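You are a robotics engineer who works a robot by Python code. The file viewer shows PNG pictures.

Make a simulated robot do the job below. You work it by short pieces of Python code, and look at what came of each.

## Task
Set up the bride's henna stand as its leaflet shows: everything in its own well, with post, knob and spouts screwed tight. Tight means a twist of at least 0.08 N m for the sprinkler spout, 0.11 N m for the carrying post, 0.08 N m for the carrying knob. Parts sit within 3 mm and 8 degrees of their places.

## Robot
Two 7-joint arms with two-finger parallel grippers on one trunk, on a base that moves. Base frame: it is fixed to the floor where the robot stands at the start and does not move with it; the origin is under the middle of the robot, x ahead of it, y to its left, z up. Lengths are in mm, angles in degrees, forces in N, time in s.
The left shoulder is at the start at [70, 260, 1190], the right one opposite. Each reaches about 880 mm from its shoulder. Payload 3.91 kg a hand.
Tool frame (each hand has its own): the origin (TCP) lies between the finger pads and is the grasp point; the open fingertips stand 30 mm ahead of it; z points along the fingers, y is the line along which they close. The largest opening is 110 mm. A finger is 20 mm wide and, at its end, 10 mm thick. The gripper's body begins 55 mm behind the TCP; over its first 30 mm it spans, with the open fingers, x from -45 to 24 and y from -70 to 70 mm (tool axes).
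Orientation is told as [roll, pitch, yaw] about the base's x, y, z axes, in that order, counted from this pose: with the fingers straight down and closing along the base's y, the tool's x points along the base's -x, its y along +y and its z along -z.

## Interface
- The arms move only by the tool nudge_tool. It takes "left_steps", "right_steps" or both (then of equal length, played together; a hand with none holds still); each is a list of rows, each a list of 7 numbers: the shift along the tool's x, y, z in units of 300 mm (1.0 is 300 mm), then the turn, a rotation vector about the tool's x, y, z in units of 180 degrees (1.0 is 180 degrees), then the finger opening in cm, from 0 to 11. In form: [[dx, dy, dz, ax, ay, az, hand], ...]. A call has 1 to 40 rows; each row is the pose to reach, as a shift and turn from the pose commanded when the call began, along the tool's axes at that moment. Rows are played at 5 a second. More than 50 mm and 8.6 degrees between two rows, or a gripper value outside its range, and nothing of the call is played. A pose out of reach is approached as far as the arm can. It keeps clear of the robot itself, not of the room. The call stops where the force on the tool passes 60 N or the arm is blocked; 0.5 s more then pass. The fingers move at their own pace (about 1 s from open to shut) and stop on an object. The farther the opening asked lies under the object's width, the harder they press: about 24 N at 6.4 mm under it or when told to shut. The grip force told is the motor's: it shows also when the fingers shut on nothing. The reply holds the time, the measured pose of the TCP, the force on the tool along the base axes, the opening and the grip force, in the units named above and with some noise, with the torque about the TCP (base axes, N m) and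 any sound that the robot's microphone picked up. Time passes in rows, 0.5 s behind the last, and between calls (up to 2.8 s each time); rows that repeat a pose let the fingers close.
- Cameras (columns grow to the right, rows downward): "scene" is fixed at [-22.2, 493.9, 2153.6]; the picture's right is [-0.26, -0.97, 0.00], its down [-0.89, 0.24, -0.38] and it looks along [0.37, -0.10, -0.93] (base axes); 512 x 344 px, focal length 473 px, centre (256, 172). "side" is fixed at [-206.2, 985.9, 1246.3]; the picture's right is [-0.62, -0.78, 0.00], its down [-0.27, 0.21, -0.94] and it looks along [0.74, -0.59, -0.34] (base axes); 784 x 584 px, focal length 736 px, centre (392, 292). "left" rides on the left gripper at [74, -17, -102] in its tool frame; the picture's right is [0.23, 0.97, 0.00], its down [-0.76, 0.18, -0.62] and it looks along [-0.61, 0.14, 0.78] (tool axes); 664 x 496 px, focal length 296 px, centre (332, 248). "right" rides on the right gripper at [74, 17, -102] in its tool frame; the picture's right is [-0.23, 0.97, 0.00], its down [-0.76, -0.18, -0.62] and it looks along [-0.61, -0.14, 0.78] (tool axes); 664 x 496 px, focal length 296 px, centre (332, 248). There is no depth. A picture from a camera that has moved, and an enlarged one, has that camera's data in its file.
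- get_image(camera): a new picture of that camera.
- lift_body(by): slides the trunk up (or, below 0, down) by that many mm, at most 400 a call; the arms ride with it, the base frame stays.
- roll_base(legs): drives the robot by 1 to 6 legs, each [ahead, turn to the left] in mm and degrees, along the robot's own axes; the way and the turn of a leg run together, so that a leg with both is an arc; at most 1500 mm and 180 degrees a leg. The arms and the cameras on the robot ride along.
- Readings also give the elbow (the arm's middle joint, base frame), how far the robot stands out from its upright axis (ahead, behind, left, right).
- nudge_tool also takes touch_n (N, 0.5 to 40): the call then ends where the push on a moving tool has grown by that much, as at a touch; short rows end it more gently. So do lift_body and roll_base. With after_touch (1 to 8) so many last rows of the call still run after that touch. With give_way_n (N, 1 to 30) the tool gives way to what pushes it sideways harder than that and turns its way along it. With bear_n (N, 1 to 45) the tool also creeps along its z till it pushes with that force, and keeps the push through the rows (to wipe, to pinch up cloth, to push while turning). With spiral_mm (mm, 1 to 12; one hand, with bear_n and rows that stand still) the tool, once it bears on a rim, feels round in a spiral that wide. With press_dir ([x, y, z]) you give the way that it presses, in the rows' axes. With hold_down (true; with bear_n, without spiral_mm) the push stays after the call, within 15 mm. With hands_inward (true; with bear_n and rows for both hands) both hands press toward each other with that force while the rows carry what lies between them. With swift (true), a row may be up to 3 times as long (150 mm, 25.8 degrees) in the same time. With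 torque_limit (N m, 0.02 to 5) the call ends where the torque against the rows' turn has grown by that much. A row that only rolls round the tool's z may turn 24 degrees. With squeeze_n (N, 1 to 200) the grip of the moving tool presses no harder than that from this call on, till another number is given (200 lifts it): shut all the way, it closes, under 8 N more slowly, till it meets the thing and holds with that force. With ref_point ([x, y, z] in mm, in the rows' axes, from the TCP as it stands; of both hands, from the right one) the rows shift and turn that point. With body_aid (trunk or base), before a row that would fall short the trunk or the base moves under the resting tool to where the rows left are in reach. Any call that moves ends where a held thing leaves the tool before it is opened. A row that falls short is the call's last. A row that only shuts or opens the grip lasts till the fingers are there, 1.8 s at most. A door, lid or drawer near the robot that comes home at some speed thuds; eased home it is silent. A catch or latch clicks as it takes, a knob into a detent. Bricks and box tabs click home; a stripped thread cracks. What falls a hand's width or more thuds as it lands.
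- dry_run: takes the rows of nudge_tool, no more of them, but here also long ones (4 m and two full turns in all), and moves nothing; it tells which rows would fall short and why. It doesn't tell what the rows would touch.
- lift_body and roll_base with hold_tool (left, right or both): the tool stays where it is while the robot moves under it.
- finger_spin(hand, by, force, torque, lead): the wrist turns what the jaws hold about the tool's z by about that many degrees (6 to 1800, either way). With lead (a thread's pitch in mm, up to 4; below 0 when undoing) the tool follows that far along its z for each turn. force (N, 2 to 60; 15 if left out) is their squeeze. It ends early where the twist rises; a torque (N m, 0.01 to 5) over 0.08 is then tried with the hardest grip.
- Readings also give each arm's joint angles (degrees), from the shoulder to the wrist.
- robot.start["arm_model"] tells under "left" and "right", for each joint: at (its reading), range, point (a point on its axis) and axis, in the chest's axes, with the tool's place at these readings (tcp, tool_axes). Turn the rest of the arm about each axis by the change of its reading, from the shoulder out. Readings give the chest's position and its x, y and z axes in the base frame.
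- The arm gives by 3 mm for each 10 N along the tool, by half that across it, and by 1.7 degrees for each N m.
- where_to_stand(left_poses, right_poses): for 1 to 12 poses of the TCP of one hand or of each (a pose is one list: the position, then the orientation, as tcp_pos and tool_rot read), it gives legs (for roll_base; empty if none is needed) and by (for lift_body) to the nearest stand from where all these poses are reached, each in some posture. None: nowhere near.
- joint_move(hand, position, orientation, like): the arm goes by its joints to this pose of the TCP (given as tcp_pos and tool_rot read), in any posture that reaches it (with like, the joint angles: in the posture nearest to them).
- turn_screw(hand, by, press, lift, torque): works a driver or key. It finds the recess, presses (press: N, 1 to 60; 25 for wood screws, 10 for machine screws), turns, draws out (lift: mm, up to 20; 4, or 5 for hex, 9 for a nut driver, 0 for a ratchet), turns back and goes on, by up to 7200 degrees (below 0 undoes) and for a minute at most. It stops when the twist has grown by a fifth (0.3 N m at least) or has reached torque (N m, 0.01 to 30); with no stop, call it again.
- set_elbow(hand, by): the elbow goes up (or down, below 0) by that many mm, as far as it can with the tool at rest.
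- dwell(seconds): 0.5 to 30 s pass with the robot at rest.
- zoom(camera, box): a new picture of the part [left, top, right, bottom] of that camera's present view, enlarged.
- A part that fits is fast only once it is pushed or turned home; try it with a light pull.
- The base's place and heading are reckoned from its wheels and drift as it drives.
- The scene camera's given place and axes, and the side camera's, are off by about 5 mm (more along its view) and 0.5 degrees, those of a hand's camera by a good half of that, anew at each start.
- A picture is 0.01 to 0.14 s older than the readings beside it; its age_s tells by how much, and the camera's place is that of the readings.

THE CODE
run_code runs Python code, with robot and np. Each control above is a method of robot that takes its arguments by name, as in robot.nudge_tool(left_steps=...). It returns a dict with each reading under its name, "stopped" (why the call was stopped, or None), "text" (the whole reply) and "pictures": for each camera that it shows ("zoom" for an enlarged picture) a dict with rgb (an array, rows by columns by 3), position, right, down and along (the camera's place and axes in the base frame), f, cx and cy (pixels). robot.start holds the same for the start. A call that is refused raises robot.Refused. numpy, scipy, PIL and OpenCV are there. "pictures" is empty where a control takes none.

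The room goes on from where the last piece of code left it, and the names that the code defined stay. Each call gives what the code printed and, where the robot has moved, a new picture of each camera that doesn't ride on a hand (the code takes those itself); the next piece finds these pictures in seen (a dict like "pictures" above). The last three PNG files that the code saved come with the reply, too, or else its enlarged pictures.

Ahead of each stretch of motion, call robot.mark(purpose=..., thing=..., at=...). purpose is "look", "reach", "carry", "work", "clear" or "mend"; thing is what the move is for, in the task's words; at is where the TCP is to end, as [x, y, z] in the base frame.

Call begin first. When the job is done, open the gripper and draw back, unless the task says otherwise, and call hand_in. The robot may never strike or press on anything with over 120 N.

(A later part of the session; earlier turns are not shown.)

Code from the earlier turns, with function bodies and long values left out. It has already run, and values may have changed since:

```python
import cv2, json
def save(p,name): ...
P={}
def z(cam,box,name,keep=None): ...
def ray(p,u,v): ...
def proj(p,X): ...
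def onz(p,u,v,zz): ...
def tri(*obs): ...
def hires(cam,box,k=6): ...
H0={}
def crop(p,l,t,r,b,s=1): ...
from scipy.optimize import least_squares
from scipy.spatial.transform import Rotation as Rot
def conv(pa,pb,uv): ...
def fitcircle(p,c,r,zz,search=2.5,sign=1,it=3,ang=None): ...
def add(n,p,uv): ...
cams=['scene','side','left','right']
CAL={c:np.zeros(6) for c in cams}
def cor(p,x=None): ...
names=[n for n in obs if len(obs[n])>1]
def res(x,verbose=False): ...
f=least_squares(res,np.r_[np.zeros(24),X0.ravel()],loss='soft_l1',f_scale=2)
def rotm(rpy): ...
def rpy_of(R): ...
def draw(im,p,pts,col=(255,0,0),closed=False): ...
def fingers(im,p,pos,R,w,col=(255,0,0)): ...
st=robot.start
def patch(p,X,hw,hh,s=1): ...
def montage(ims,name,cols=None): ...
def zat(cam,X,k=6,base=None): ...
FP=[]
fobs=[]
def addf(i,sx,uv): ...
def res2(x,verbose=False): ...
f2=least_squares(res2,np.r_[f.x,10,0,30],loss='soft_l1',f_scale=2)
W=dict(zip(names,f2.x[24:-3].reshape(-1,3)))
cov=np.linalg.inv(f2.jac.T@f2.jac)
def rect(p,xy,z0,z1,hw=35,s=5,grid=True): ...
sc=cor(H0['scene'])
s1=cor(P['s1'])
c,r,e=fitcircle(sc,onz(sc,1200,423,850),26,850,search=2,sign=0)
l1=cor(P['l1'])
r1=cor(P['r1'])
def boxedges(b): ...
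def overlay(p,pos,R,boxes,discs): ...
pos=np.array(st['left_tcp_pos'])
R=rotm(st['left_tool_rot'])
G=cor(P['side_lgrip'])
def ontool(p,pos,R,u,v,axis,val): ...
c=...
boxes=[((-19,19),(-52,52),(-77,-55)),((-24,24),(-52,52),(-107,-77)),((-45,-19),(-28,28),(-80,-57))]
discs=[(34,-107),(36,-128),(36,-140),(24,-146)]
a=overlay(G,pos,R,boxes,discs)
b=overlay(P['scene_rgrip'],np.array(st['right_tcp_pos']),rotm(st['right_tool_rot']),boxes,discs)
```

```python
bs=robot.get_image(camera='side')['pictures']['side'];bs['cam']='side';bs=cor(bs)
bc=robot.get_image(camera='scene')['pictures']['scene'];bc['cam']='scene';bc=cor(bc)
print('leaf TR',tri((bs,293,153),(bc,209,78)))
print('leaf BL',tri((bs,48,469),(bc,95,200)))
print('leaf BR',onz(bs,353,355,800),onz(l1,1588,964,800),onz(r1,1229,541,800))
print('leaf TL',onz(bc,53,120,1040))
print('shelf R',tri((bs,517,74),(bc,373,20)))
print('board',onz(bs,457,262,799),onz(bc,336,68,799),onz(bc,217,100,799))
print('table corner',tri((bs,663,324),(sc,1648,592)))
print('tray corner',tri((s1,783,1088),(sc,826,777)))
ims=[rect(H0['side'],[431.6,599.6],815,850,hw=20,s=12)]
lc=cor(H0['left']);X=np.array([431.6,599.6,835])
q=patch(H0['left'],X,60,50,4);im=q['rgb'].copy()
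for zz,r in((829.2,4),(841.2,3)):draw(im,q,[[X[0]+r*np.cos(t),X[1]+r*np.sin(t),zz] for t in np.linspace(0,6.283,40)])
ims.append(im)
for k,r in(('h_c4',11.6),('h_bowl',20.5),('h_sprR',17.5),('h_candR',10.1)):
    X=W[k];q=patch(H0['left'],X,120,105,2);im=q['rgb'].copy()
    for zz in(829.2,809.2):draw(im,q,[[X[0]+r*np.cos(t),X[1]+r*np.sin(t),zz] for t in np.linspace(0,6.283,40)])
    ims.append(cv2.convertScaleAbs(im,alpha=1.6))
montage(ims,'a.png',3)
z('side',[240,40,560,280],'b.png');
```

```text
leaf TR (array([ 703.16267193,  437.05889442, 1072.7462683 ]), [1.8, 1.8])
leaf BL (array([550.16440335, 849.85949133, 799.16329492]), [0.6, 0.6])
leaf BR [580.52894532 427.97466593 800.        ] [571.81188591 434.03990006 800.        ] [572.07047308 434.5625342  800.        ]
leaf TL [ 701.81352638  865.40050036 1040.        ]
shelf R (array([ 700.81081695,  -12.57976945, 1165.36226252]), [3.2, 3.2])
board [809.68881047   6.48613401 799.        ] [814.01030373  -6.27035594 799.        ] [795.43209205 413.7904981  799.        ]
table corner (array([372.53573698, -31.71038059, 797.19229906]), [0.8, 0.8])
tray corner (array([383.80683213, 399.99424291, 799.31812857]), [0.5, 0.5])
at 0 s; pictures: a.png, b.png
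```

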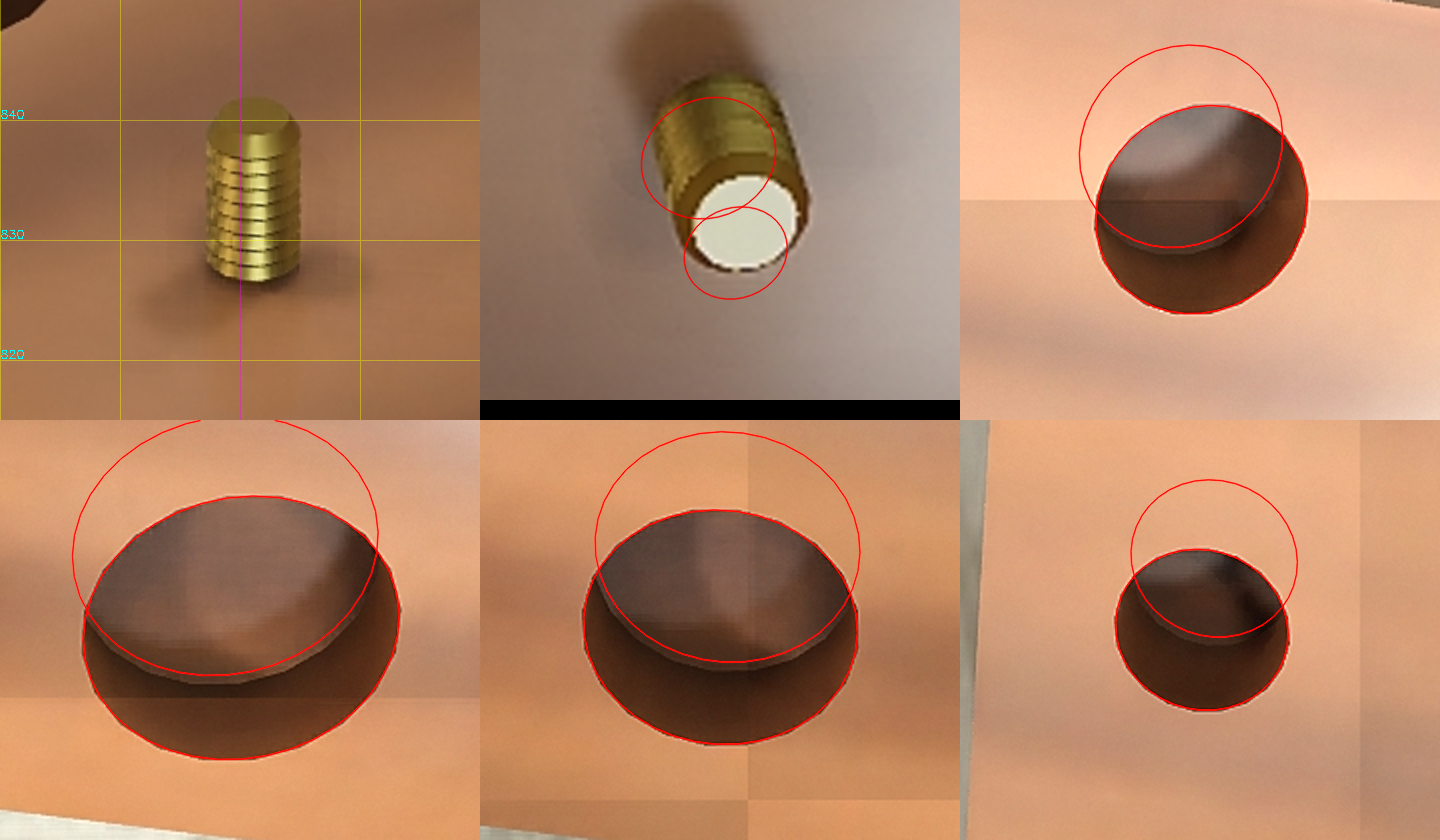

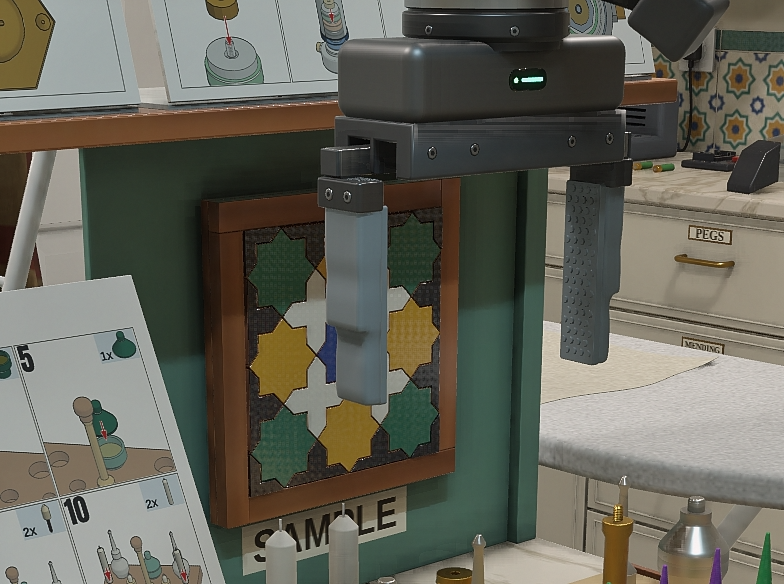

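```python
qa=patch(H0['left'],np.array([431.6,599.6,835]),60,50,4)
pc_=cor(H0['side']);d=np.array([431.6,599.6])-pc_['position'][:2];d/=np.linalg.norm(d);t=np.array([d[1],-d[0]])
Xs=np.r_[np.array([431.6,599.6])+t*(253.5-240)/12,850-115/12]
print(tri((qa,265,222),(pc_,*proj(pc_,Xs))))
W['stud']=tri((qa,265,222),(pc_,*proj(pc_,Xs)))[0]
a=z('scene',[190,0,390,135],'a.png','sh1');b=z('side',[0,30,540,200],'b.png','sh2')
```

```text
(array([429.56617423, 599.46571056, 841.29270492]), [0.1, 0.1])
at 0 s; pictures: a.png, b.png
```

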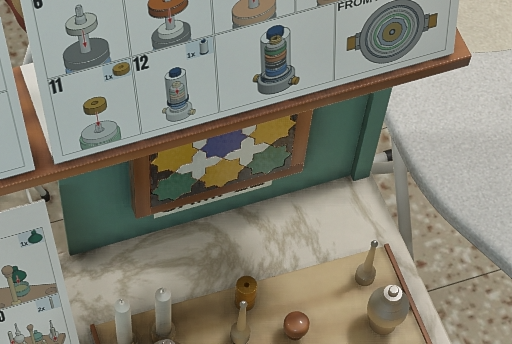

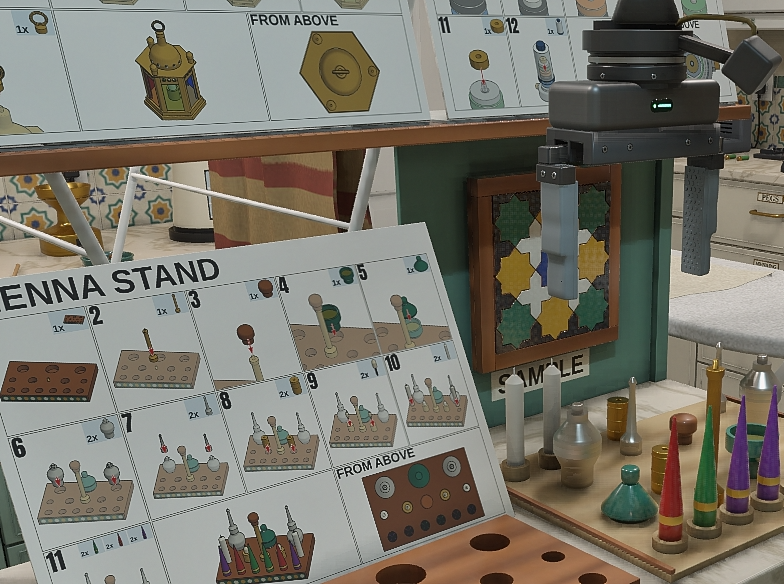

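```python
a=cor(P['sh1']);b=cor(P['sh2'])
def line_int(pa,A,pb,B):
    o,d1=ray(pb,*B[0]);_,d2=ray(pb,*B[1]);n=np.cross(d1,d2);out=[]
    for uv in A:
        o2,d=ray(pa,*uv);out.append((o2+d*((o-o2)@n)/(d@n)).round(0))
    return out
print(line_int(a,[(0,188),(471,54)],b,[(0,153),(540,122)]))
print(line_int(a,[(0,196),(469,65)],b,[(0,176),(540,141)]))
AM=robot.start['arm_model']
def fk(hand,q,chest=np.array([0.4,0.4,1191.1])):
    m=AM[hand];Rm=np.eye(3);tm=np.zeros(3);pts=[];axs=[]
    for i in range(7):
        pnt=np.array(m['point'][i]);ax=np.array(m['axis'][i]);ax=ax/np.linalg.norm(ax)
        pts.append(Rm@pnt+tm+chest);axs.append(Rm@ax)
        Ri=Rot.from_rotvec(ax*np.radians(q[i]-m['at'][i])).as_matrix()
        tm=Rm@(pnt-Ri@pnt)+tm;Rm=Rm@Ri
    return Rm@np.array(m['tcp'])+tm+chest,Rm@np.array(m['tool_axes']).T,np.array(pts),np.array(axs)
p_,R_,pts,axs=fk('left',st['left_joint angles']);print(p_,pts.round(0))
# what does dry_run tell?
def rows_to(pos0,Rm0,poses):
    out=[]
    for p,R,g in poses:
        out.append([*(Rm0.T@(np.array(p)-pos0)/300),*(Rot.from_matrix(Rm0.T@R).as_rotvec()/np.pi),g/10])
    return [[float(v) for v in r] for r in out]
pos=np.array(st['left_tcp_pos']);R=rotm(st['left_tool_rot'])
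r=robot.dry_run(left_steps=rows_to(pos,R,[([470,266,1020],rotm([0,0,0]),40),([470,266,920],rotm([0,0,0]),40),([430,600,1000],rotm([0,0,0]),40),([660,60,900],rotm([0,0,0]),40),([371,705,860],rotm([0,-45,0]),40)]))
print(r)
```

```text
[array([ 664.,  485., 1165.]), array([ 702.,  -15., 1161.])]
[array([ 667.,  486., 1148.]), array([ 704.,  -19., 1141.])]
[ 329.79845054  502.95073226 1117.82739913] [[  70.  188. 1191.]
 [  70.  260. 1191.]
 [  68.  352. 1258.]
 [  93.  565. 1416.]
 [ 303.  471. 1373.]
 [ 330.  503. 1308.]
 [ 330.  503. 1253.]]
{'stopped': None, 'text': 'left hand would fall short: row 4, 5 (row 4: joint 1, 2 at its end (1 is at the shoulder); short by 274.0 mm and 0.0 degrees; another posture of the arm reaches the last pose; with body_aid the robot looks for a place from which the rows are in reach)', 'left hand would fall short': 'row 4, 5 (row 4: joint 1, 2 at its end (1 is at the shoulder); short by 274.0 mm and 0.0 degrees; another posture of the arm reaches the last pose; with body_aid the robot looks for a place from which the rows are in reach)', 'pictures': {}}
at 0 s; pictures: scene, side
```

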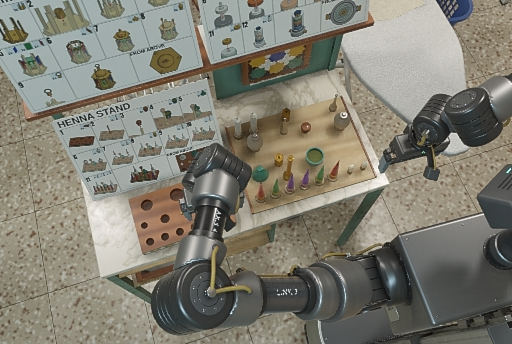

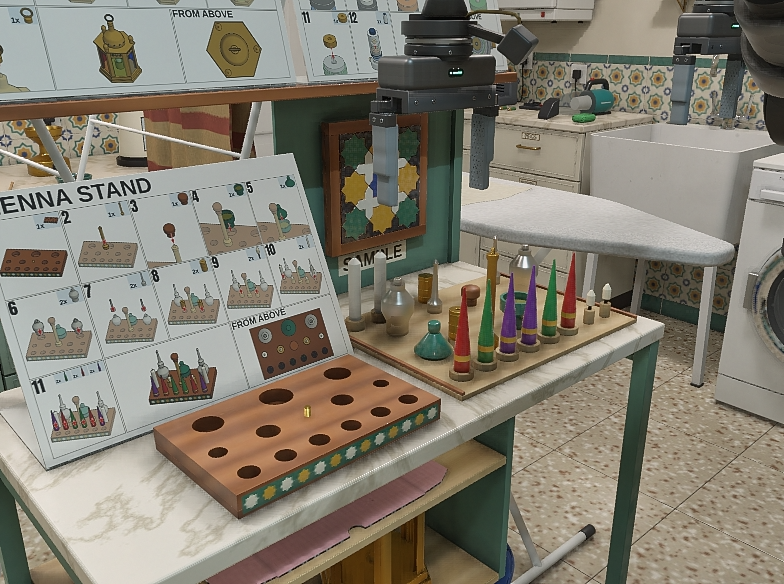

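```python
def rodr(ax,a):
    x,y,z_=ax;K=np.array([[0,-z_,y],[z_,0,-x],[-y,x,0]]);return np.eye(3)+np.sin(a)*K+(1-np.cos(a))*K@K
_M={h:(np.array(AM[h]['point']),np.array([np.array(a)/np.linalg.norm(a) for a in AM[h]['axis']]),np.array(AM[h]['at']),np.array(AM[h]['range']),np.array(AM[h]['tcp']),np.array(AM[h]['tool_axes']).T) for h in('left','right')}
CH=np.array([0.4,0.4,1190.])
def fk(hand,q,chest=None):
    chest=CH if chest is None else chest
    PT,AX,AT,RG,TC,TA=_M[hand];Rm=np.eye(3);tm=np.zeros(3);pts=np.zeros((7,3));axs=np.zeros((7,3))
    for i in range(7):
        pts[i]=Rm@PT[i]+tm+chest;axs[i]=Rm@AX[i]
        Ri=rodr(AX[i],np.radians(q[i]-AT[i]));tm=Rm@(PT[i]-Ri@PT[i])+tm;Rm=Rm@Ri
    return Rm@TC+tm+chest,Rm@TA,pts,axs
def ik(hand,p,R,q0,iters=60,center=0.0,chest=None):
    RG=_M[hand][3];q=np.array(q0,float);mid=RG.mean(1);half=(RG[:,1]-RG[:,0])/2
    for it in range(iters):
        p1,R1,pts,axs=fk(hand,q,chest)
        e=np.r_[(np.array(p)-p1)/300,Rot.from_matrix(R@R1.T).as_rotvec()]
        J=np.r_[np.cross(axs,p1-pts).T/300,axs.T]
        w=np.ones(7)
        for k in range(2):
            Jw=J*w;Ji=Jw.T@np.linalg.inv(Jw@Jw.T+1e-4*np.eye(6));dq=w*(Ji@e)
            if center:
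                g=-((q-mid)/half)**7*center*w;dq=dq+w*(g-Ji@(Jw@g))
            dq=np.degrees(dq);dq*=min(1,15/max(np.abs(dq).max(),1e-9))
            bad=((q+dq>RG[:,1])&(q>=RG[:,1]-1e-6))|((q+dq<RG[:,0])&(q<=RG[:,0]+1e-6))
            if not bad.any():break
            w[bad]=0
        q=np.clip(q+dq,RG[:,0],RG[:,1])
        if np.abs(dq).max()<0.02:break
    p1,R1,pts,axs=fk(hand,q,chest)
    return q,np.linalg.norm(p1-p)+np.degrees(np.linalg.norm(Rot.from_matrix(R@R1.T).as_rotvec())),pts
def margin(q,hand='left'):
    RG=_M[hand][3];return np.minimum(q-RG[:,0],RG[:,1]-q).min()
q0=np.array(st['left_joint angles'])
def walk(q,pa,Ra,pb,Rb,n=20,center=0.3):
    rv=Rot.from_matrix(Rb@Ra.T).as_rotvec()
    for s in np.linspace(0,1,n)[1:]:
        q,e,pts=ik('left',np.array(pa)*(1-s)+np.array(pb)*s,Rot.from_rotvec(rv*s).as_matrix()@Ra,q,25,center)
    return q,e,pts
pos=np.array(st['left_tcp_pos']);R=rotm(st['left_tool_rot'])
for nm,p,rp in [('post',[470,266,930],[0,0,0]),('stud',[430,600,955],[0,0,0]),('knob',[609,167,845],[0,0,0]),('knob on',[430,600,1005],[0,0,0]),('spoutB',[660,60,845],[0,0,0]),('spoutB',[660,60,845],[0,0,-30]),('sprB',[592,57,870],[0,0,0]),('sprL',[482,696,920],[0,0,0]),('stickB',[438,35,870],[0,0,0]),('stickB',[438,35,870],[0,-35,-45]),('c1',[356,705,855],[0,-45,0]),('c6',[372,486,855],[0,-45,0]),('red2',[419,133,850],[0,-45,0]),('red1',[409,363,850],[0,-45,0]),('kohlB',[650,216,860],[0,-35,0])]:
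    q,e,pts=walk(q0,pos,R,p,rotm(rp));print(nm,rp,q.round(0),round(e,1),'margin',round(margin(q)),'elbow',pts[3].round(0),'j5',pts[4].round(0))
print(rotm([0,-45,0]))
```

```text
post [0, 0, 0] [-64. 147.  49. 118. -57.   8. 169.] 0.0 margin 0 elbow [ 376.  447. 1317.] j5 [ 460.  264. 1197.]
stud [0, 0, 0] [-37. 122.   6.  96. -53.  22. 115.] 0.0 margin 25 elbow [ 215.  580. 1334.] j5 [ 418.  574. 1217.]
knob [0, 0, 0] [-66. 147.  44. 106. -40.   8. 160.] 137.2 margin 0 elbow [ 380.  448. 1304.] j5 [ 502.  296. 1174.]
knob on [0, 0, 0] [-29. 124.   4.  96. -57.  27. 114.] 0.0 margin 23 elbow [ 203.  571. 1363.] j5 [ 416.  568. 1264.]
spoutB [0, 0, 0] [-66. 147.  54. 111. -44.  -1. 164.] 227.0 margin 0 elbow [ 380.  445. 1308.] j5 [ 483.  261. 1207.]
spoutB [0, 0, -30] [-66. 147.  54. 111. -44.  -1. 134.] 227.2 margin 0 elbow [ 380.  445. 1308.] j5 [ 483.  261. 1207.]
sprB [0, 0, 0] [-66. 147.  52. 111. -41.   8. 167.] 184.4 margin 0 elbow [ 380.  446. 1307.] j5 [ 485.  267. 1199.]
sprL [0, 0, 0] [-58. 129.   2.  65. -36.  41. 109.] 0.0 margin 8 elbow [ 289.  554. 1291.] j5 [ 465.  648. 1169.]
stickB [0, 0, 0] [-66. 147.  51. 127. -40.   1. 172.] 165.5 margin 0 elbow [ 380.  446. 1307.] j5 [ 425.  251. 1186.]
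stickB [0, -35, -45] [-66. 147.  36. 135.  -8. -28. 117.] 124.1 margin 0 elbow [ 379.  451. 1300.] j5 [ 387.  283. 1138.]
c1 [0, -45, 0] [ 30. 102. -88.  95.  13.   7.  92.] 0.0 margin 45 elbow [  46.  636. 1235.] j5 [ 167.  696. 1044.]
c6 [0, -45, 0] [ 11.  96. -67. 131.  14. -35.  84.] 0.0 margin 13 elbow [  79.  639. 1207.] j5 [ 190.  530. 1031.]
red2 [0, -45, 0] [-66. 147.  23. 144.  14. -80. 126.] 192.6 margin 0 elbow [ 378.  456. 1296.] j5 [ 340.  310. 1117.]
red1 [0, -45, 0] [-66. 114.   2. 139.  33. -62.  86.] 76.7 margin 0 elbow [ 225.  605. 1225.] j5 [ 243.  461. 1041.]
kohlB [0, -35, 0] [-66. 147.  36. 109. -25. -23. 154.] 93.1 margin 0 elbow [ 379.  451. 1300.] j5 [ 487.  314. 1143.]
[[-0.70710678  0.          0.70710678]
 [ 0.          1.          0.        ]
 [-0.70710678  0.         -0.70710678]]
at 0 s; pictures: none, as the robot has not moved
```

```python
rng=np.random.default_rng(0)
def sols(p,R,chest,n=14,hand='left'):
    RG=_M[hand][3];out=[]
    for i in range(n):
        q=np.array([rng.uniform(20,140),rng.uniform(0,80),rng.uniform(-140,0),rng.uniform(40,120),rng.uniform(-60,60),rng.uniform(-60,60),rng.uniform(-120,120)])
        q,e,pts=ik(hand,p,R,q,80,0.3,chest)
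        if e<1 and q[1]<90:out.append((margin(q,hand),q,pts))
    out.sort(key=lambda a:-a[0]);return out
keys=[('post',[470,266,930],[0,0,0]),('stud',[430,600,955],[0,0,0]),('knob',[609,167,845],[0,0,0]),('knob on',[430,600,1005],[0,0,0]),('knob hi',[430,600,1040],[0,0,0]),('spoutB',[660,60,845],[0,0,0]),('spoutB hi',[600,150,1000],[0,0,0]),('sprB',[592,57,870],[0,0,0]),('sprL',[482,696,920],[0,0,0]),('stickB',[438,35,870],[0,-35,-45]),('c1',[356,705,855],[0,-45,0]),('c6',[372,486,855],[0,-45,0]),('red2',[419,133,850],[0,-45,0]),('red1',[409,363,850],[0,-45,0]),('kohlB',[650,216,860],[0,-35,0])]
for h in(1190,1290,1390):
    print(h)
    for nm,p,rp in keys:
        s=sols(p,rotm(rp),np.array([0.4,0.4,h]),6)
        print('  ',nm,(round(s[0][0]),s[0][1].round(0),s[0][2][3].round(0)) if s else None)
```

```text
1190
   post (5, array([ 106.,   38., -114.,  117.,  -72.,    5.,  167.]), array([ 377.,  471., 1267.]))
   stud (1, array([ 121.,   73., -126.,   90.,  -83.,    9.,  105.]), array([ 195.,  615., 1243.]))
   knob (11, array([  90.,   14., -108.,   68.,  -73.,    6.,  145.]), array([ 445.,  323., 1178.]))
   knob on (0, array([ 137.,   69., -141.,   91.,  -84.,   15.,  105.]), array([ 192.,  607., 1285.]))
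   knob hi None
   spoutB (12, array([ 67., -11.,  -8.,  21., -70., -86.,  83.]), array([ 425.,  186., 1076.]))
   spoutB hi (10, array([ 110.,   12., -115.,   78.,  -74.,   24.,  154.]), array([ 427.,  315., 1308.]))
   sprB (9, array([  92.,    1., -107.,   65.,  -75.,    9.,  155.]), array([ 449.,  237., 1192.]))
   sprL (6, array([ 102.,   61., -122.,   48.,  -78.,   19.,   77.]), array([ 276.,  578., 1219.]))
   stickB (17, array([  81.,   20., -101.,  127.,  -61.,  -44.,  140.]), array([ 430.,  363., 1127.]))
   c1 (23, array([-35.,  54.,  52.,  91., -61.,  -6.,  55.]), array([ -29.,  581., 1013.]))
   c6 (13, array([-33.,  49.,  34., 131., -56., -35.,  83.]), array([-38., 556., 978.]))
   red2 (8, array([  42.,   33.,  -85.,  136.,   -1., -102.,   87.]), array([295., 441., 944.]))
   red1 (5, array([ 39.,  77., -83., 139.,  -2., -62.,  90.]), array([ 147.,  621., 1102.]))
   kohlB (23, array([ 29.,   0.,   0.,  95., -39., -89.,  38.]), array([282., 262., 875.]))
1290
   post (11, array([  89.,   38., -110.,  110.,  -71.,   -7.,  161.]), array([ 387.,  469., 1276.]))
   stud (10, array([  93.,   74., -109.,   87.,  -74.,    2.,  103.]), array([ 205.,  615., 1287.]))
   knob (13, array([  76.,   11., -101.,   53.,  -71.,   -4.,  133.]), array([ 434.,  301., 1190.]))
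   knob on (5, array([ 107.,   74., -118.,   89.,  -79.,    5.,  104.]), array([ 199.,  617., 1315.]))
   knob hi (2, array([ 117.,   73., -124.,   90.,  -82.,    7.,  105.]), array([ 196.,  616., 1334.]))
   spoutB (12, array([ 57., -11., -14.,  24., -36., -80.,  53.]), array([ 396.,  180., 1113.]))
   spoutB hi (11, array([  97.,   13., -111.,   75.,  -73.,   12.,  152.]), array([ 444.,  319., 1326.]))
   sprB (10, array([  77.,   -2., -101.,   50.,  -74.,   -3.,  143.]), array([ 438.,  220., 1203.]))
   sprL (14, array([  83.,   58., -109.,   40.,  -70.,   17.,   75.]), array([ 291.,  567., 1251.]))
   stickB (29, array([ 49.,  26., -80., 115., -54., -54., 100.]), array([ 341.,  396., 1061.]))
   c1 (54, array([-12.,  89., -55.,  82.,  23.,   7.,  92.]), array([  80.,  638., 1253.]))
   c6 (26, array([-36.,  47.,  15., 118., -26., -32.,  59.]), array([ -53.,  541., 1067.]))
   red2 (23, array([  52.,   30., -105.,  121.,  -24.,  -91.,  127.]), array([ 337.,  421., 1073.]))
   red1 (20, array([ 21.,  67., -81., 124.,  27., -53.,  65.]), array([ 139.,  596., 1127.]))
   kohlB (42, array([ 33.,  19., -30.,  83., -41., -66.,  70.]), array([288., 371., 999.]))
1390
   post (15, array([  72.,   37., -102.,   97.,  -69.,  -17.,  149.]), array([ 374.,  461., 1282.]))
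   stud (20, array([ 67.,  69., -94.,  77., -64.,  -2.,  98.]), array([ 220.,  603., 1326.]))
   knob (25, array([ 50.,   3., -34.,  27., -58., -57.,  75.]), array([ 379.,  262., 1169.]))
   knob on (15, array([  79.,   72., -101.,   83.,  -69.,   -0.,  101.]), array([ 212.,  611., 1358.]))
   knob hi (12, array([  89.,   73., -107.,   85.,  -72.,    1.,  102.]), array([ 207.,  614., 1379.]))
   spoutB None
   spoutB hi (12, array([  83.,   12., -105.,   65.,  -72.,    1.,  144.]), array([ 443.,  309., 1338.]))
   sprB (16, array([ 50.,  -7., -31.,  30., -57., -67.,  81.]), array([ 372.,  199., 1168.]))
   sprL (26, array([ 36.,  30.,  35.,  43.,  14., -89., -59.]), array([ 278.,  466., 1148.]))
   stickB (44, array([ 36.,  26., -81., 100., -24., -49.,  67.]), array([ 282.,  397., 1106.]))
   c1 (61, array([ -5.,  71., -54.,  63.,  16.,  14.,  83.]), array([  75.,  611., 1244.]))
   c6 (44, array([ 11.,  70., -82., 100.,  29., -25.,  74.]), array([ 106.,  605., 1236.]))
   red2 (35, array([ -5.,  12., -49., 102.,  47., -47.,   4.]), array([  56.,  313., 1014.]))
   red1 (39, array([ 15.,  57., -80., 105.,  30., -42.,  63.]), array([ 135.,  561., 1167.]))
   kohlB (48, array([ 49.,  25., -78.,  67., -25., -42.,  96.]), array([ 341.,  396., 1160.]))
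at 0 s; pictures: none, as the robot has not moved
```

```python
TZ=807.3; FLOOR=811.2; TOP=829.2
PROF={'cone':[(10.8,0),(10.8,34),(1.3,125.2)],
 'post':[(15,0),(15,13),(7,21),(7,129),(9,133),(9,140),(3,140),(3,149)],
 'cand':[(9.3,0),(9.3,105),(2,112),(0.7,112),(0.7,120)],
 'spr':[(16.7,0),(16.7,20),(25,34),(25,48),(11,70),(11,78),(6,78),(6,87)],
 'spout':[(12.5,0),(12.5,16),(6,24),(3,77),(4.7,82),(1.5,88)],
 'lid':[(23,0),(23,5),(28,5),(28,8),(8,34),(9,36),(9,50)],
 'bowl':[(19.7,0),(19.7,20),(28,27),(28,46)],
 'knob':[(11,0),(11,11),(16,16),(16,28),(11,33),(5,34)],
 'kohl':[(13,0),(13,46)],
 'stick':[(2.8,0),(2.8,30),(6.4,30),(6.4,46),(2,54)],
 'ringc':[(16.5,0),(16.5,10)],'ringk':[(15,0),(15,16)],'rings':[(8.3,0),(8.3,22)]}
from matplotlib.path import Path as MPath
def mksdf(pr):
    poly=np.array([(-r,z_) for r,z_ in pr[::-1]]+list(pr),float)
    rr,zz=np.meshgrid(np.arange(0,90,.5),np.arange(-60,220,.5),indexing='ij');Q=np.stack([rr,zz],-1).reshape(-1,2);D=np.full(len(Q),1e9)
    for a,b in zip(poly,np.roll(poly,-1,0)):
        t=np.clip((Q-a)@(b-a)/max((b-a)@(b-a),1e-9),0,1);D=np.minimum(D,np.linalg.norm(Q-a-t[:,None]*(b-a),axis=1))
    D[MPath(poly).contains_points(Q)]*=-1;return D.reshape(rr.shape)
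try: SDF={k:mksdf(v) for k,v in PROF.items()}
except Exception as e: print(e)
print('ok')
```

```text
Traceback (most recent call last):
  File "code24", line 14, in <module>
    from matplotlib.path import Path as MPath
ModuleNotFoundError: No module named 'matplotlib'
at 0 s; pictures: none, as the robot has not moved
```

```python
def mksdf(pr):
    poly=np.array([(-r,z_) for r,z_ in pr[::-1]]+list(pr),float)
    rr,zz=np.meshgrid(np.arange(0,90,.5),np.arange(-60,220,.5),indexing='ij');Q=np.stack([rr,zz],-1).reshape(-1,2);D=np.full(len(Q),1e9)
    for a,b in zip(poly,np.roll(poly,-1,0)):
        t=np.clip((Q-a)@(b-a)/max((b-a)@(b-a),1e-9),0,1);D=np.minimum(D,np.linalg.norm(Q-a-t[:,None]*(b-a),axis=1))
    pz=np.array([p[1] for p in pr])+np.arange(len(pr))*1e-6;prr=np.array([p[0] for p in pr])
    ins=(Q[:,1]>0)&(Q[:,1]<pz[-1])&(Q[:,0]<np.interp(Q[:,1],pz,prr));D[ins]*=-1;return D.reshape(rr.shape)
SDF={k:mksdf(v) for k,v in PROF.items()}
W['bowl'][:2]=fitcircle(sc,W['bowl'],24,853.2,search=1.5,sign=0)[0]
kind=lambda n:'cone' if n[:3] in('red','gre','pur') else n.rstrip('AB')
OBJ={n:(kind(n),np.array([*W[n][:2],TZ])) for n in['red1','green1','pur1','pur2','green2','red2','post','spoutA','spoutB','candA','candB','sprA','sprB','lid','kohlA','kohlB','stickA','stickB','bowl','knob']}
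for n in list(OBJ):
    k=OBJ[n][0]
    if k in('cone','cand','stick'):OBJ['ring_'+n]=({'cone':'ringc','cand':'ringk','stick':'rings'}[k],OBJ[n][1].copy())
def boxpts(b,s=4):
    ax=[np.linspace(a,c,max(2,int(np.ceil((c-a)/s))+1)) for a,c in b];G=np.stack(np.meshgrid(*ax,indexing='ij'),-1)
    m=np.zeros(G.shape[:3],bool);m[[0,-1]]=1;m[:,[0,-1]]=1;m[:,:,[0,-1]]=1;return G[m]
def cylpts(r,z0,z1,s=5):
    return np.array([[r*np.cos(t),r*np.sin(t),zz] for t in np.linspace(0,2*np.pi,int(6.3*r/s)+4,endpoint=False) for zz in np.linspace(z0,z1,max(2,int((z1-z0)/s)+1))])
u_=rng.normal(size=(250,3));u_/=np.linalg.norm(u_,axis=1)[:,None]
BODY=np.r_[boxpts(((-24,24),(-56,56),(-102,-55))),boxpts(((-45,-24),(-28,28),(-105,-55))),cylpts(36,-140,-102),cylpts(40,-170,-140),u_*22+[80,-20,-113],boxpts(((35,70),(-24,-2),(-134,-114)))]
FING=np.r_[boxpts(((-10,10),(0,11),(0,30)),2.5),boxpts(((-11,11),(0,18),(-55,0)),3)]
def grip_pts(w): return np.r_[FING+[0,w/2,0],FING*[1,-1,1]-[0,w/2,0]]
def part_pts(k):
    pr=PROF[k];out=[]
    for (r0,z0),(r1,z1) in zip([(0,0)]+pr[:-1],pr):
        for s in np.linspace(0,1,int(np.hypot(r1-r0,z1-z0)/4)+2):
            r=r0+(r1-r0)*s;out+=[[r*np.cos(t),r*np.sin(t),z0+(z1-z0)*s] for t in np.linspace(0,6.283,max(6,int(r*1.6)),endpoint=False)]
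    return np.array(out)
SC=(W['h_c1']+W['h_c6'])/2;SY=(W['h_c1']-W['h_c6']);SY[2]=0;SY/=np.linalg.norm(SY);SX=np.array([SY[1],-SY[0],0])
def sdbox(Q,lo,hi):
    d=np.maximum(np.array(lo)-Q,Q-np.array(hi));return np.linalg.norm(np.maximum(d,0),axis=1)+np.minimum(d.max(1),0)
lA,lB,lC=np.array([572,434,799.]),np.array([550,850,799.]),np.array([703,440,1073.])
lu=(lB-lA)/np.linalg.norm(lB-lA);ln=np.cross(lu,lC-lA);ln/=np.linalg.norm(ln);lv=np.cross(ln,lu)
def env(Q):
    d={}
    d['stand']=sdbox(np.stack([(Q-SC)@SX,(Q-SC)@SY,Q[:,2]],1),[-22,-135,799],[146,135,TOP])
    xe=Q[:,0]+Q[:,1]*0.041
    T=np.stack([xe,Q[:,1],Q[:,2]],1)
    d['table']=sdbox(T,[371,-35,770],[830,900,799.3]);d['tray']=sdbox(T,[398,-15,799],[690,403,TZ+4])
    d['board']=sdbox(T,[790,-20,799],[900,420,1150]);d['shelf']=sdbox(T,[684,-30,1141],[900,1000,1500])
    d['leaflet']=sdbox(np.stack([(Q-lA)@lu,(Q-lA)@lv,(Q-lA)@ln],1),[-4,0,0],[420,305,10])
    return d
def dist(Q,skip=()):
    out={k:v.min() for k,v in env(Q).items() if k not in skip}
    for n,(k,b) in OBJ.items():
        if n in skip:continue
        r=np.hypot(Q[:,0]-b[0],Q[:,1]-b[1]);zz=Q[:,2]-b[2]+60;m=(r<89)&(zz>0)&(zz<279)
        if m.any():out[n]=SDF[k][np.round(r[m]*2).astype(int),np.round(zz[m]*2).astype(int)].min()
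    return out
def worst(d): k=min(d,key=d.get);return round(float(d[k]),1),k
def clear(p,R,w,target=None):
    a=dist(BODY@R.T+p,(target,));b=dist(grip_pts(w)@R.T+p,(target,))
    o={'body':worst(a),'fing':worst(b)}
    if target in OBJ:o['own']=round(float(dist(BODY@R.T+p).get(target,99)),1)
    return o
def armclear(pts):
    Q=[];rr=[]
    for a,b,r in((1,3,60),(3,4,52),(4,5,52),(5,6,46)):
        for s in np.linspace(0,1,10):Q.append(pts[a]*(1-s)+pts[b]*s);rr.append(r)
    Q=np.array(Q);rr=np.array(rr);d={k:(v-rr).min() for k,v in env(Q).items()}
    for n,(k,b) in OBJ.items():
        h=PROF[k][-1][1];dz=np.maximum(Q[:,2]-b[2]-h,0);d[n]=(np.hypot(np.maximum(np.hypot(Q[:,0]-b[0],Q[:,1]-b[1])-12,0),dz)-rr).min()
    return worst(d)
print(ln,W['bowl'])
# joint path of the posture change, trunk 100 higher
ch=np.array([0.4,0.4,1290.])
goal=[470.5,266.5,1040]
s=sols(goal,rotm([0,0,-15]),ch,8);print([(round(a[0]),a[1].round(0)) for a in s])
for t in np.linspace(0,1,11):
    q=q0*(1-t)+s[0][1]*t;p,Rr,pts,_=fk('left',q,ch);print(p.round(0),rpy_of(Rr).round(0),pts[3].round(0),armclear(pts))
```

```text
[ 0.90075939  0.04763631 -0.43169817] [498.51091624 174.64606274 853.11379669]
[(13, array([ 109.,   38., -116.,  117.,  -71.,    7.,  152.])), (13, array([ 109.,   38., -116.,  117.,  -71.,    7.,  152.])), (13, array([ 109.,   38., -116.,  117.,  -71.,    7.,  152.])), (13, array([ 109.,   38., -116.,  117.,  -71.,    7.,  152.]))]
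[ 330.  503. 1217.] [ 0.  0. -0.] [  93.  565. 1515.] (281.6, 'shelf')
[ 317.  519. 1178.] [-8. -2.  8.] [  63.  599. 1462.] (302.5, 'shelf')
[ 316.  512. 1133.] [-16.  -1.  13.] [  54.  623. 1402.] (308.6, 'shelf')
[ 327.  486. 1090.] [-23.   1.  15.] [  66.  636. 1343.] (295.5, 'red1')
[ 347.  445. 1055.] [-28.   3.  13.] [  98.  639. 1294.] (241.4, 'red1')
[ 370.  395. 1031.] [-31.   4.   9.] [ 145.  631. 1260.] (192.0, 'red1')
[ 392.  345. 1018.] [-31.   5.   4.] [ 201.  614. 1245.] (159.9, 'red1')
[ 410.  301. 1013.] [-28.   5.  -2.] [ 259.  588. 1252.] (153.4, 'red1')
[ 427.  271. 1014.] [-22.   4.  -7.] [ 311.  554. 1279.] (143.6, 'post')
[ 446.  259. 1022.] [-12.   2. -12.] [ 351.  514. 1323.] (152.0, 'post')
[ 471.  267. 1040.] [ -0.   0. -15.] [ 374.  469. 1380.] (150.6, 'shelf')
at 0 s; pictures: none, as the robot has not moved
```

```python
LAST={}
def rep(r,full=False):
    LAST.update({k:v for k,v in r.items() if k!='pictures'})
    if full:print(r['text'])
    else:
        print('t',r['t'],'pos',r['left_tcp_pos'],'rot',r['left_tool_rot'],'F',r['left_wrist_force'],'M',r['left_moment'],'w',r['left_grip_width'],'gf',r['left_grip_force'],'q',r['left_joint angles'],'chest',r['chest position'][2],'stopped:',r['stopped'])
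        known=set(robot.start.keys());print({k:v for k,v in r.items() if k not in known} or '',end='')
    return r
robot.mark(purpose='reach',thing='carrying post',at=[470.5,266.5,938])
r=rep(robot.lift_body(by=100))
r=rep(robot.joint_move(hand='left',position=[470.5,266.5,1055],orientation=[0,0,-15],like=[112,38,-118,117,-71,7,152]),True)
```

```text
t 1.8 pos [330.4, 503.2, 1214.9] rot [-0.1, 0.0, 0.0] F [-0.2, -0.3, -0.4] M [0.01, 0.0, 0.0] w 109.8 gf 0.0 q [2.1, 125.9, 3.6, 124.5, -72.1, 32.2, 130.2] chest 1290.7 stopped: None
t: 6.0
left_tcp_pos: [469.8, 267.0, 1055.3]
left_tool_rot: [0.0, -0.2, -15.1]
left_wrist_force: [0.6, 0.5, 0.7]
left_moment: [0.02, -0.02, 0.0]
left_grip_width: 109.8
left_grip_force: 0.0
left_joint angles: [111.0, 38.0, -115.4, 117.9, -71.6, 8.7, 152.6]
left_elbow: [367.9, 472.4, 1387.5]
right_tcp_pos: [314.6, 42.7, 1256.0]
right_tool_rot: [0.0, 0.0, -0.1]
right_wrist_force: [0.1, -1.0, -0.1]
right_moment: [0.01, 0.0, 0.04]
right_grip_width: 109.9
right_grip_force: 0.1
right_joint angles: [132.5, -3.7, -85.0, 113.4, -71.4, 38.9, -144.4]
right_elbow: [342.8, -203.3, 1545.0]
trunk travel left (down, up): [-800.0, 140.0]
robot x, y, heading: [-3.3, -1.9, 0.1]
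stands out: [517.0, 284.0, 548.0, 323.0]
chest position: [0.5, -0.1, 1288.8]
chest axes: [[1.0, 0.0, -0.0001], [0.0, 1.0, -0.0001], [0.0001, 0.0001, 1.0]]
at 6 s; pictures: scene, side
```

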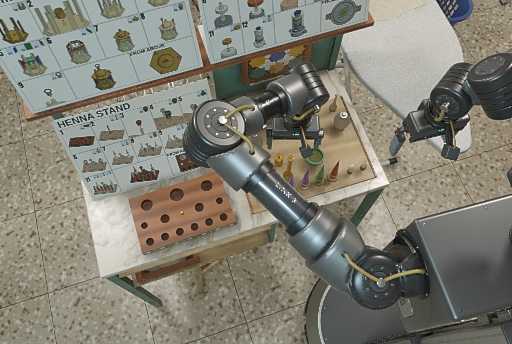

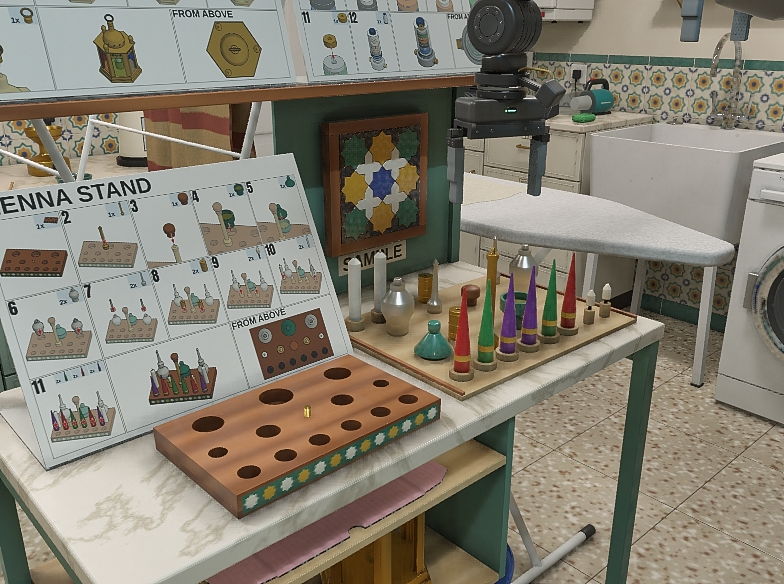

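```python
def img(cam):
    p=robot.get_image(camera=cam)['pictures'][cam];p['cam']=cam;return p
def zbox(cam,X,k=3):
    return zat(cam,X,k)
def drawpart(im,p,k,b,R=np.eye(3),col=(255,0,0)):
    for r,zz in PROF[k]:
        draw(im,p,[b+R@np.array([r*np.cos(t),r*np.sin(t),zz]) for t in np.linspace(0,6.283,36)],col)
def cur(): return np.array(LAST['left_tcp_pos'],float),rotm(LAST['left_tool_rot'])
pl=cor(zat('left',[470,266,900],2.2));im=pl['rgb'].copy()
for n,(k,b) in OBJ.items():
    if not n.startswith('ring') and (b-pl['position'])@pl['along']>20:drawpart(im,pl,k,b)
p,R=cur();ims=[im]
q=cor(zat('side',p+[0,0,-15],6));im=q['rgb'].copy();fingers(im,q,p,R,111.6);ims.append(im)
montage(ims,'a.png')
H1=hires('left',[130,60,520,260],4)
for n in['red1','green1','pur1','pur2','green2','red2','post']:print(n,proj(cor(H1),W[n]).round(1))
save(H1,'b.png')
```

```text
red1 [1427.    26.9]
green1 [1140.5   52.2]
pur1 [860.4  77.4]
pur2 [588.2 101.4]
green2 [322.4 124.3]
red2 [ 63.  147.9]
post [838.  378.4]
at 6 s; pictures: a.png, b.png
```

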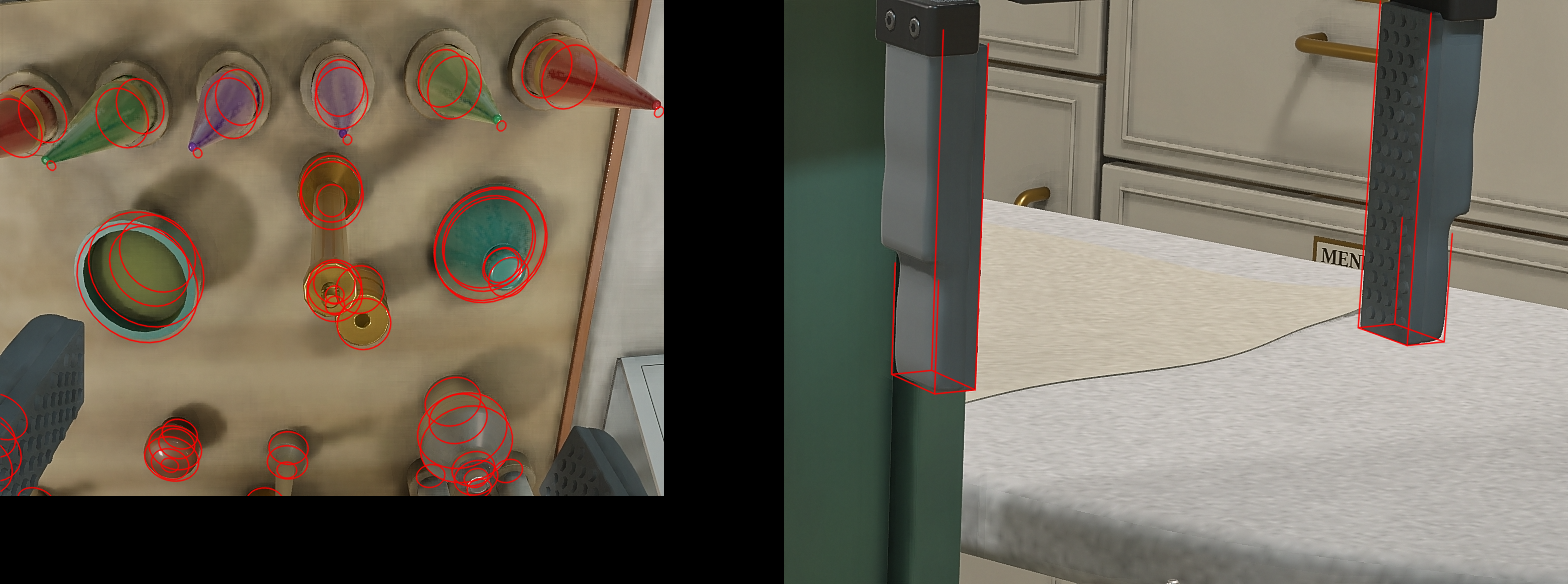

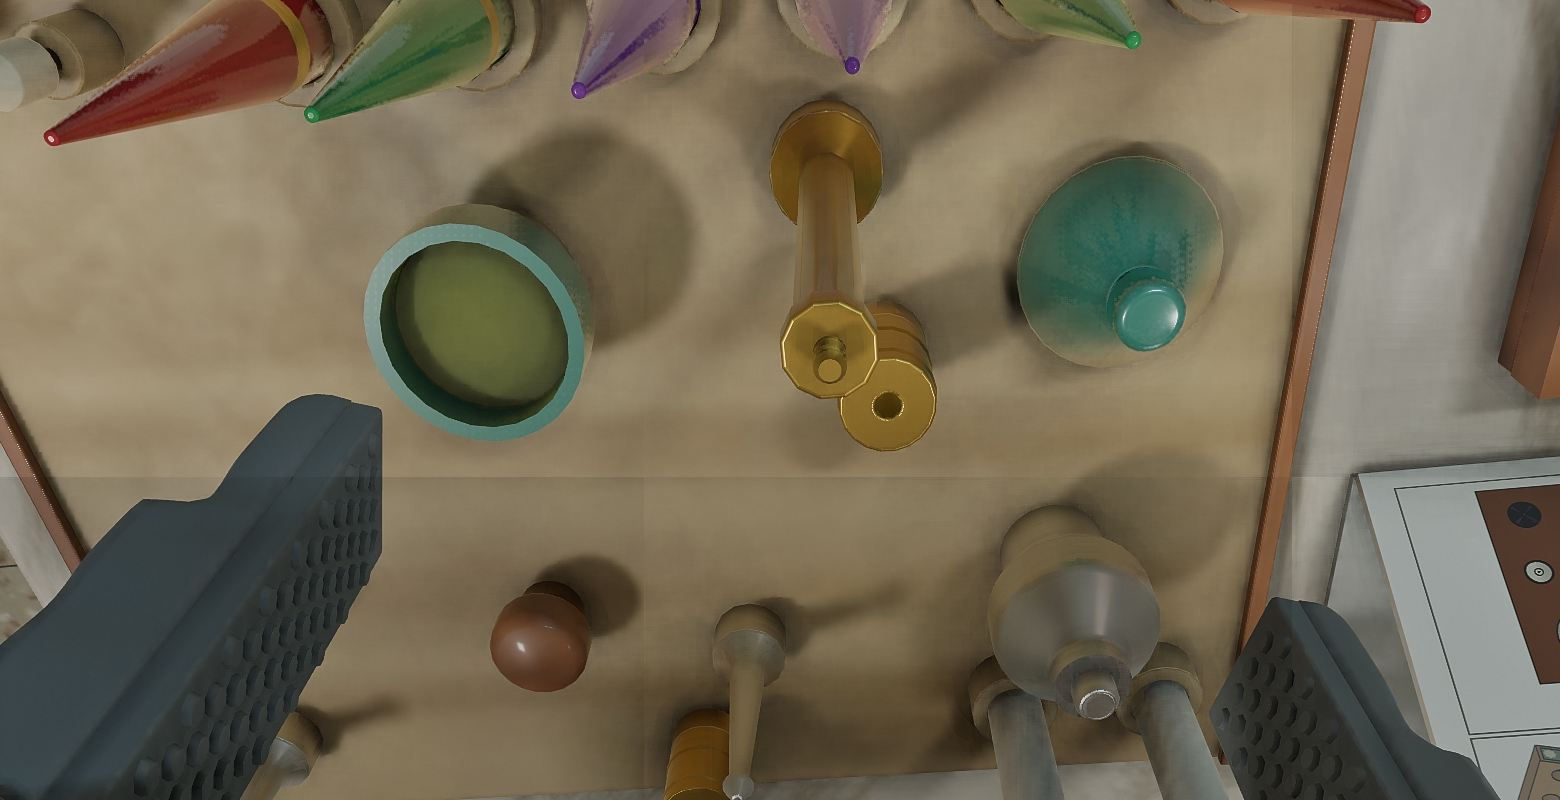

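```python
for nm,pp,(p,R) in(('start',H0['left'],(np.array(st['left_tcp_pos']),rotm(st['left_tool_rot']))),('now',H1,cur())):
    print(nm,R.T@(pp['position']-p),R.T@pp['along'],R.T@pp['right'])
for n,uv in dict(red1=(1423.5,13.5),green1=(1133,40),pur1=(852.5,66),pur2=(578.5,91),green2=(311.5,115),red2=(52,138.5),post=(830,370),kohlA=(887.5,405),sprA=(1097,704),lid=(1152,318),spoutA=(737,797)).items():add(n,H1,uv)
p,R=cur()
qs=zat('side',p+[0,0,-15],6)
for s,sx,uv in((1,1,(974.5-784,390)),(-1,-1,(1361-784,326)),(-1,1,(1410-784,344))):fobs.append((qs,p,R,s,sx,110.,*uv))
fobs.append((H1,p,R,-1,1,110.,382,408));fobs.append((H1,p,R,-1,-1,110.,382,553));fobs.append((H1,p,R,1,1,110.,1275,597));fobs.append((H1,p,R,1,-1,110.,1210,714))
xs=f2.x.copy()
f3=least_squares(res2,xs,loss='soft_l1',f_scale=2)
res2(f3.x,True);print(f3.x[-3:])
for i,c in enumerate(cams):print(c,f3.x[6*i:6*i+6].round(2))
W3=dict(zip(names,f3.x[24:-3].reshape(-1,3)))
for n in['h_c1','h_sprR','red1','post','spoutB','stickB']:print(n,W3[n].round(1),(W3[n]-W[n]).round(1))
```

```text
start [  73.6  -15.9 -104.3] [-0.6079  0.1405  0.7815] [2.260e-01 9.741e-01 6.000e-04]
now [  74.30547535  -18.075801   -104.36001031] [-0.60783514  0.14019412  0.7816265 ] [0.22636952 0.97406311 0.00130983]
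lid scene [0.9 2.1]
lid right [1.3 3.2]
left 1 1 [-7.7 -7. ]
left 1 -1 [-4.7 -6. ]
left -1 1 [-11.9  -4.7]
left -1 -1 [-10.5  -1.3]
right 1 1 [ 0.  -0.3]
right 1 -1 [0.3 0.7]
right -1 1 [-0.8  1. ]
right -1 -1 [ 1.1 -0.2]
side 1 1 [ 0.6 -0.3]
side -1 -1 [ 0.3 -0.8]
side -1 1 [ 2.1 -0.2]
side -1 -1 [-4.7 -2.2]
side -1 1 [-4.8 -1.1]
side 1 1 [-3.2 -0.4]
side 1 1 [-6.2 -1.8]
side -1 -1 [-6.7  0.8]
side -1 1 [-8.7 -0. ]
left -1 1 [12.1  6.8]
left -1 -1 [11.4  2.7]
left 1 1 [7.2 2.7]
left 1 -1 [8.8 1.2]
[ 9.4997207   0.91976784 29.98714852]
scene [-2.92 -1.28  2.03 -0.2  -0.07 -0.09]
side [-5.67 -2.36  6.73 -0.21  0.51 -0.08]
left [-1.52 -1.68  1.71  0.07 -0.71  0.11]
right [ 0.48  2.44  1.3   0.27  0.36 -0.13]
h_c1 [371.4 704.  830.4] [ 0.3 -1.4  1.2]
h_sprR [495.2 511.4 830.4] [-1.4 -1.1  1.2]
red1 [423.7 363.1 932.8] [-1.  -0.3  0.3]
post [469.2 265.9 956.2] [-1.3 -0.6  0.2]
spoutB [656.2  59.2 895.7] [-3.6 -0.6  0.3]
stickB [435.7  35.4 862.1] [-2.5  0.2  0.7]
at 6 s; pictures: 151_zoom.png
```

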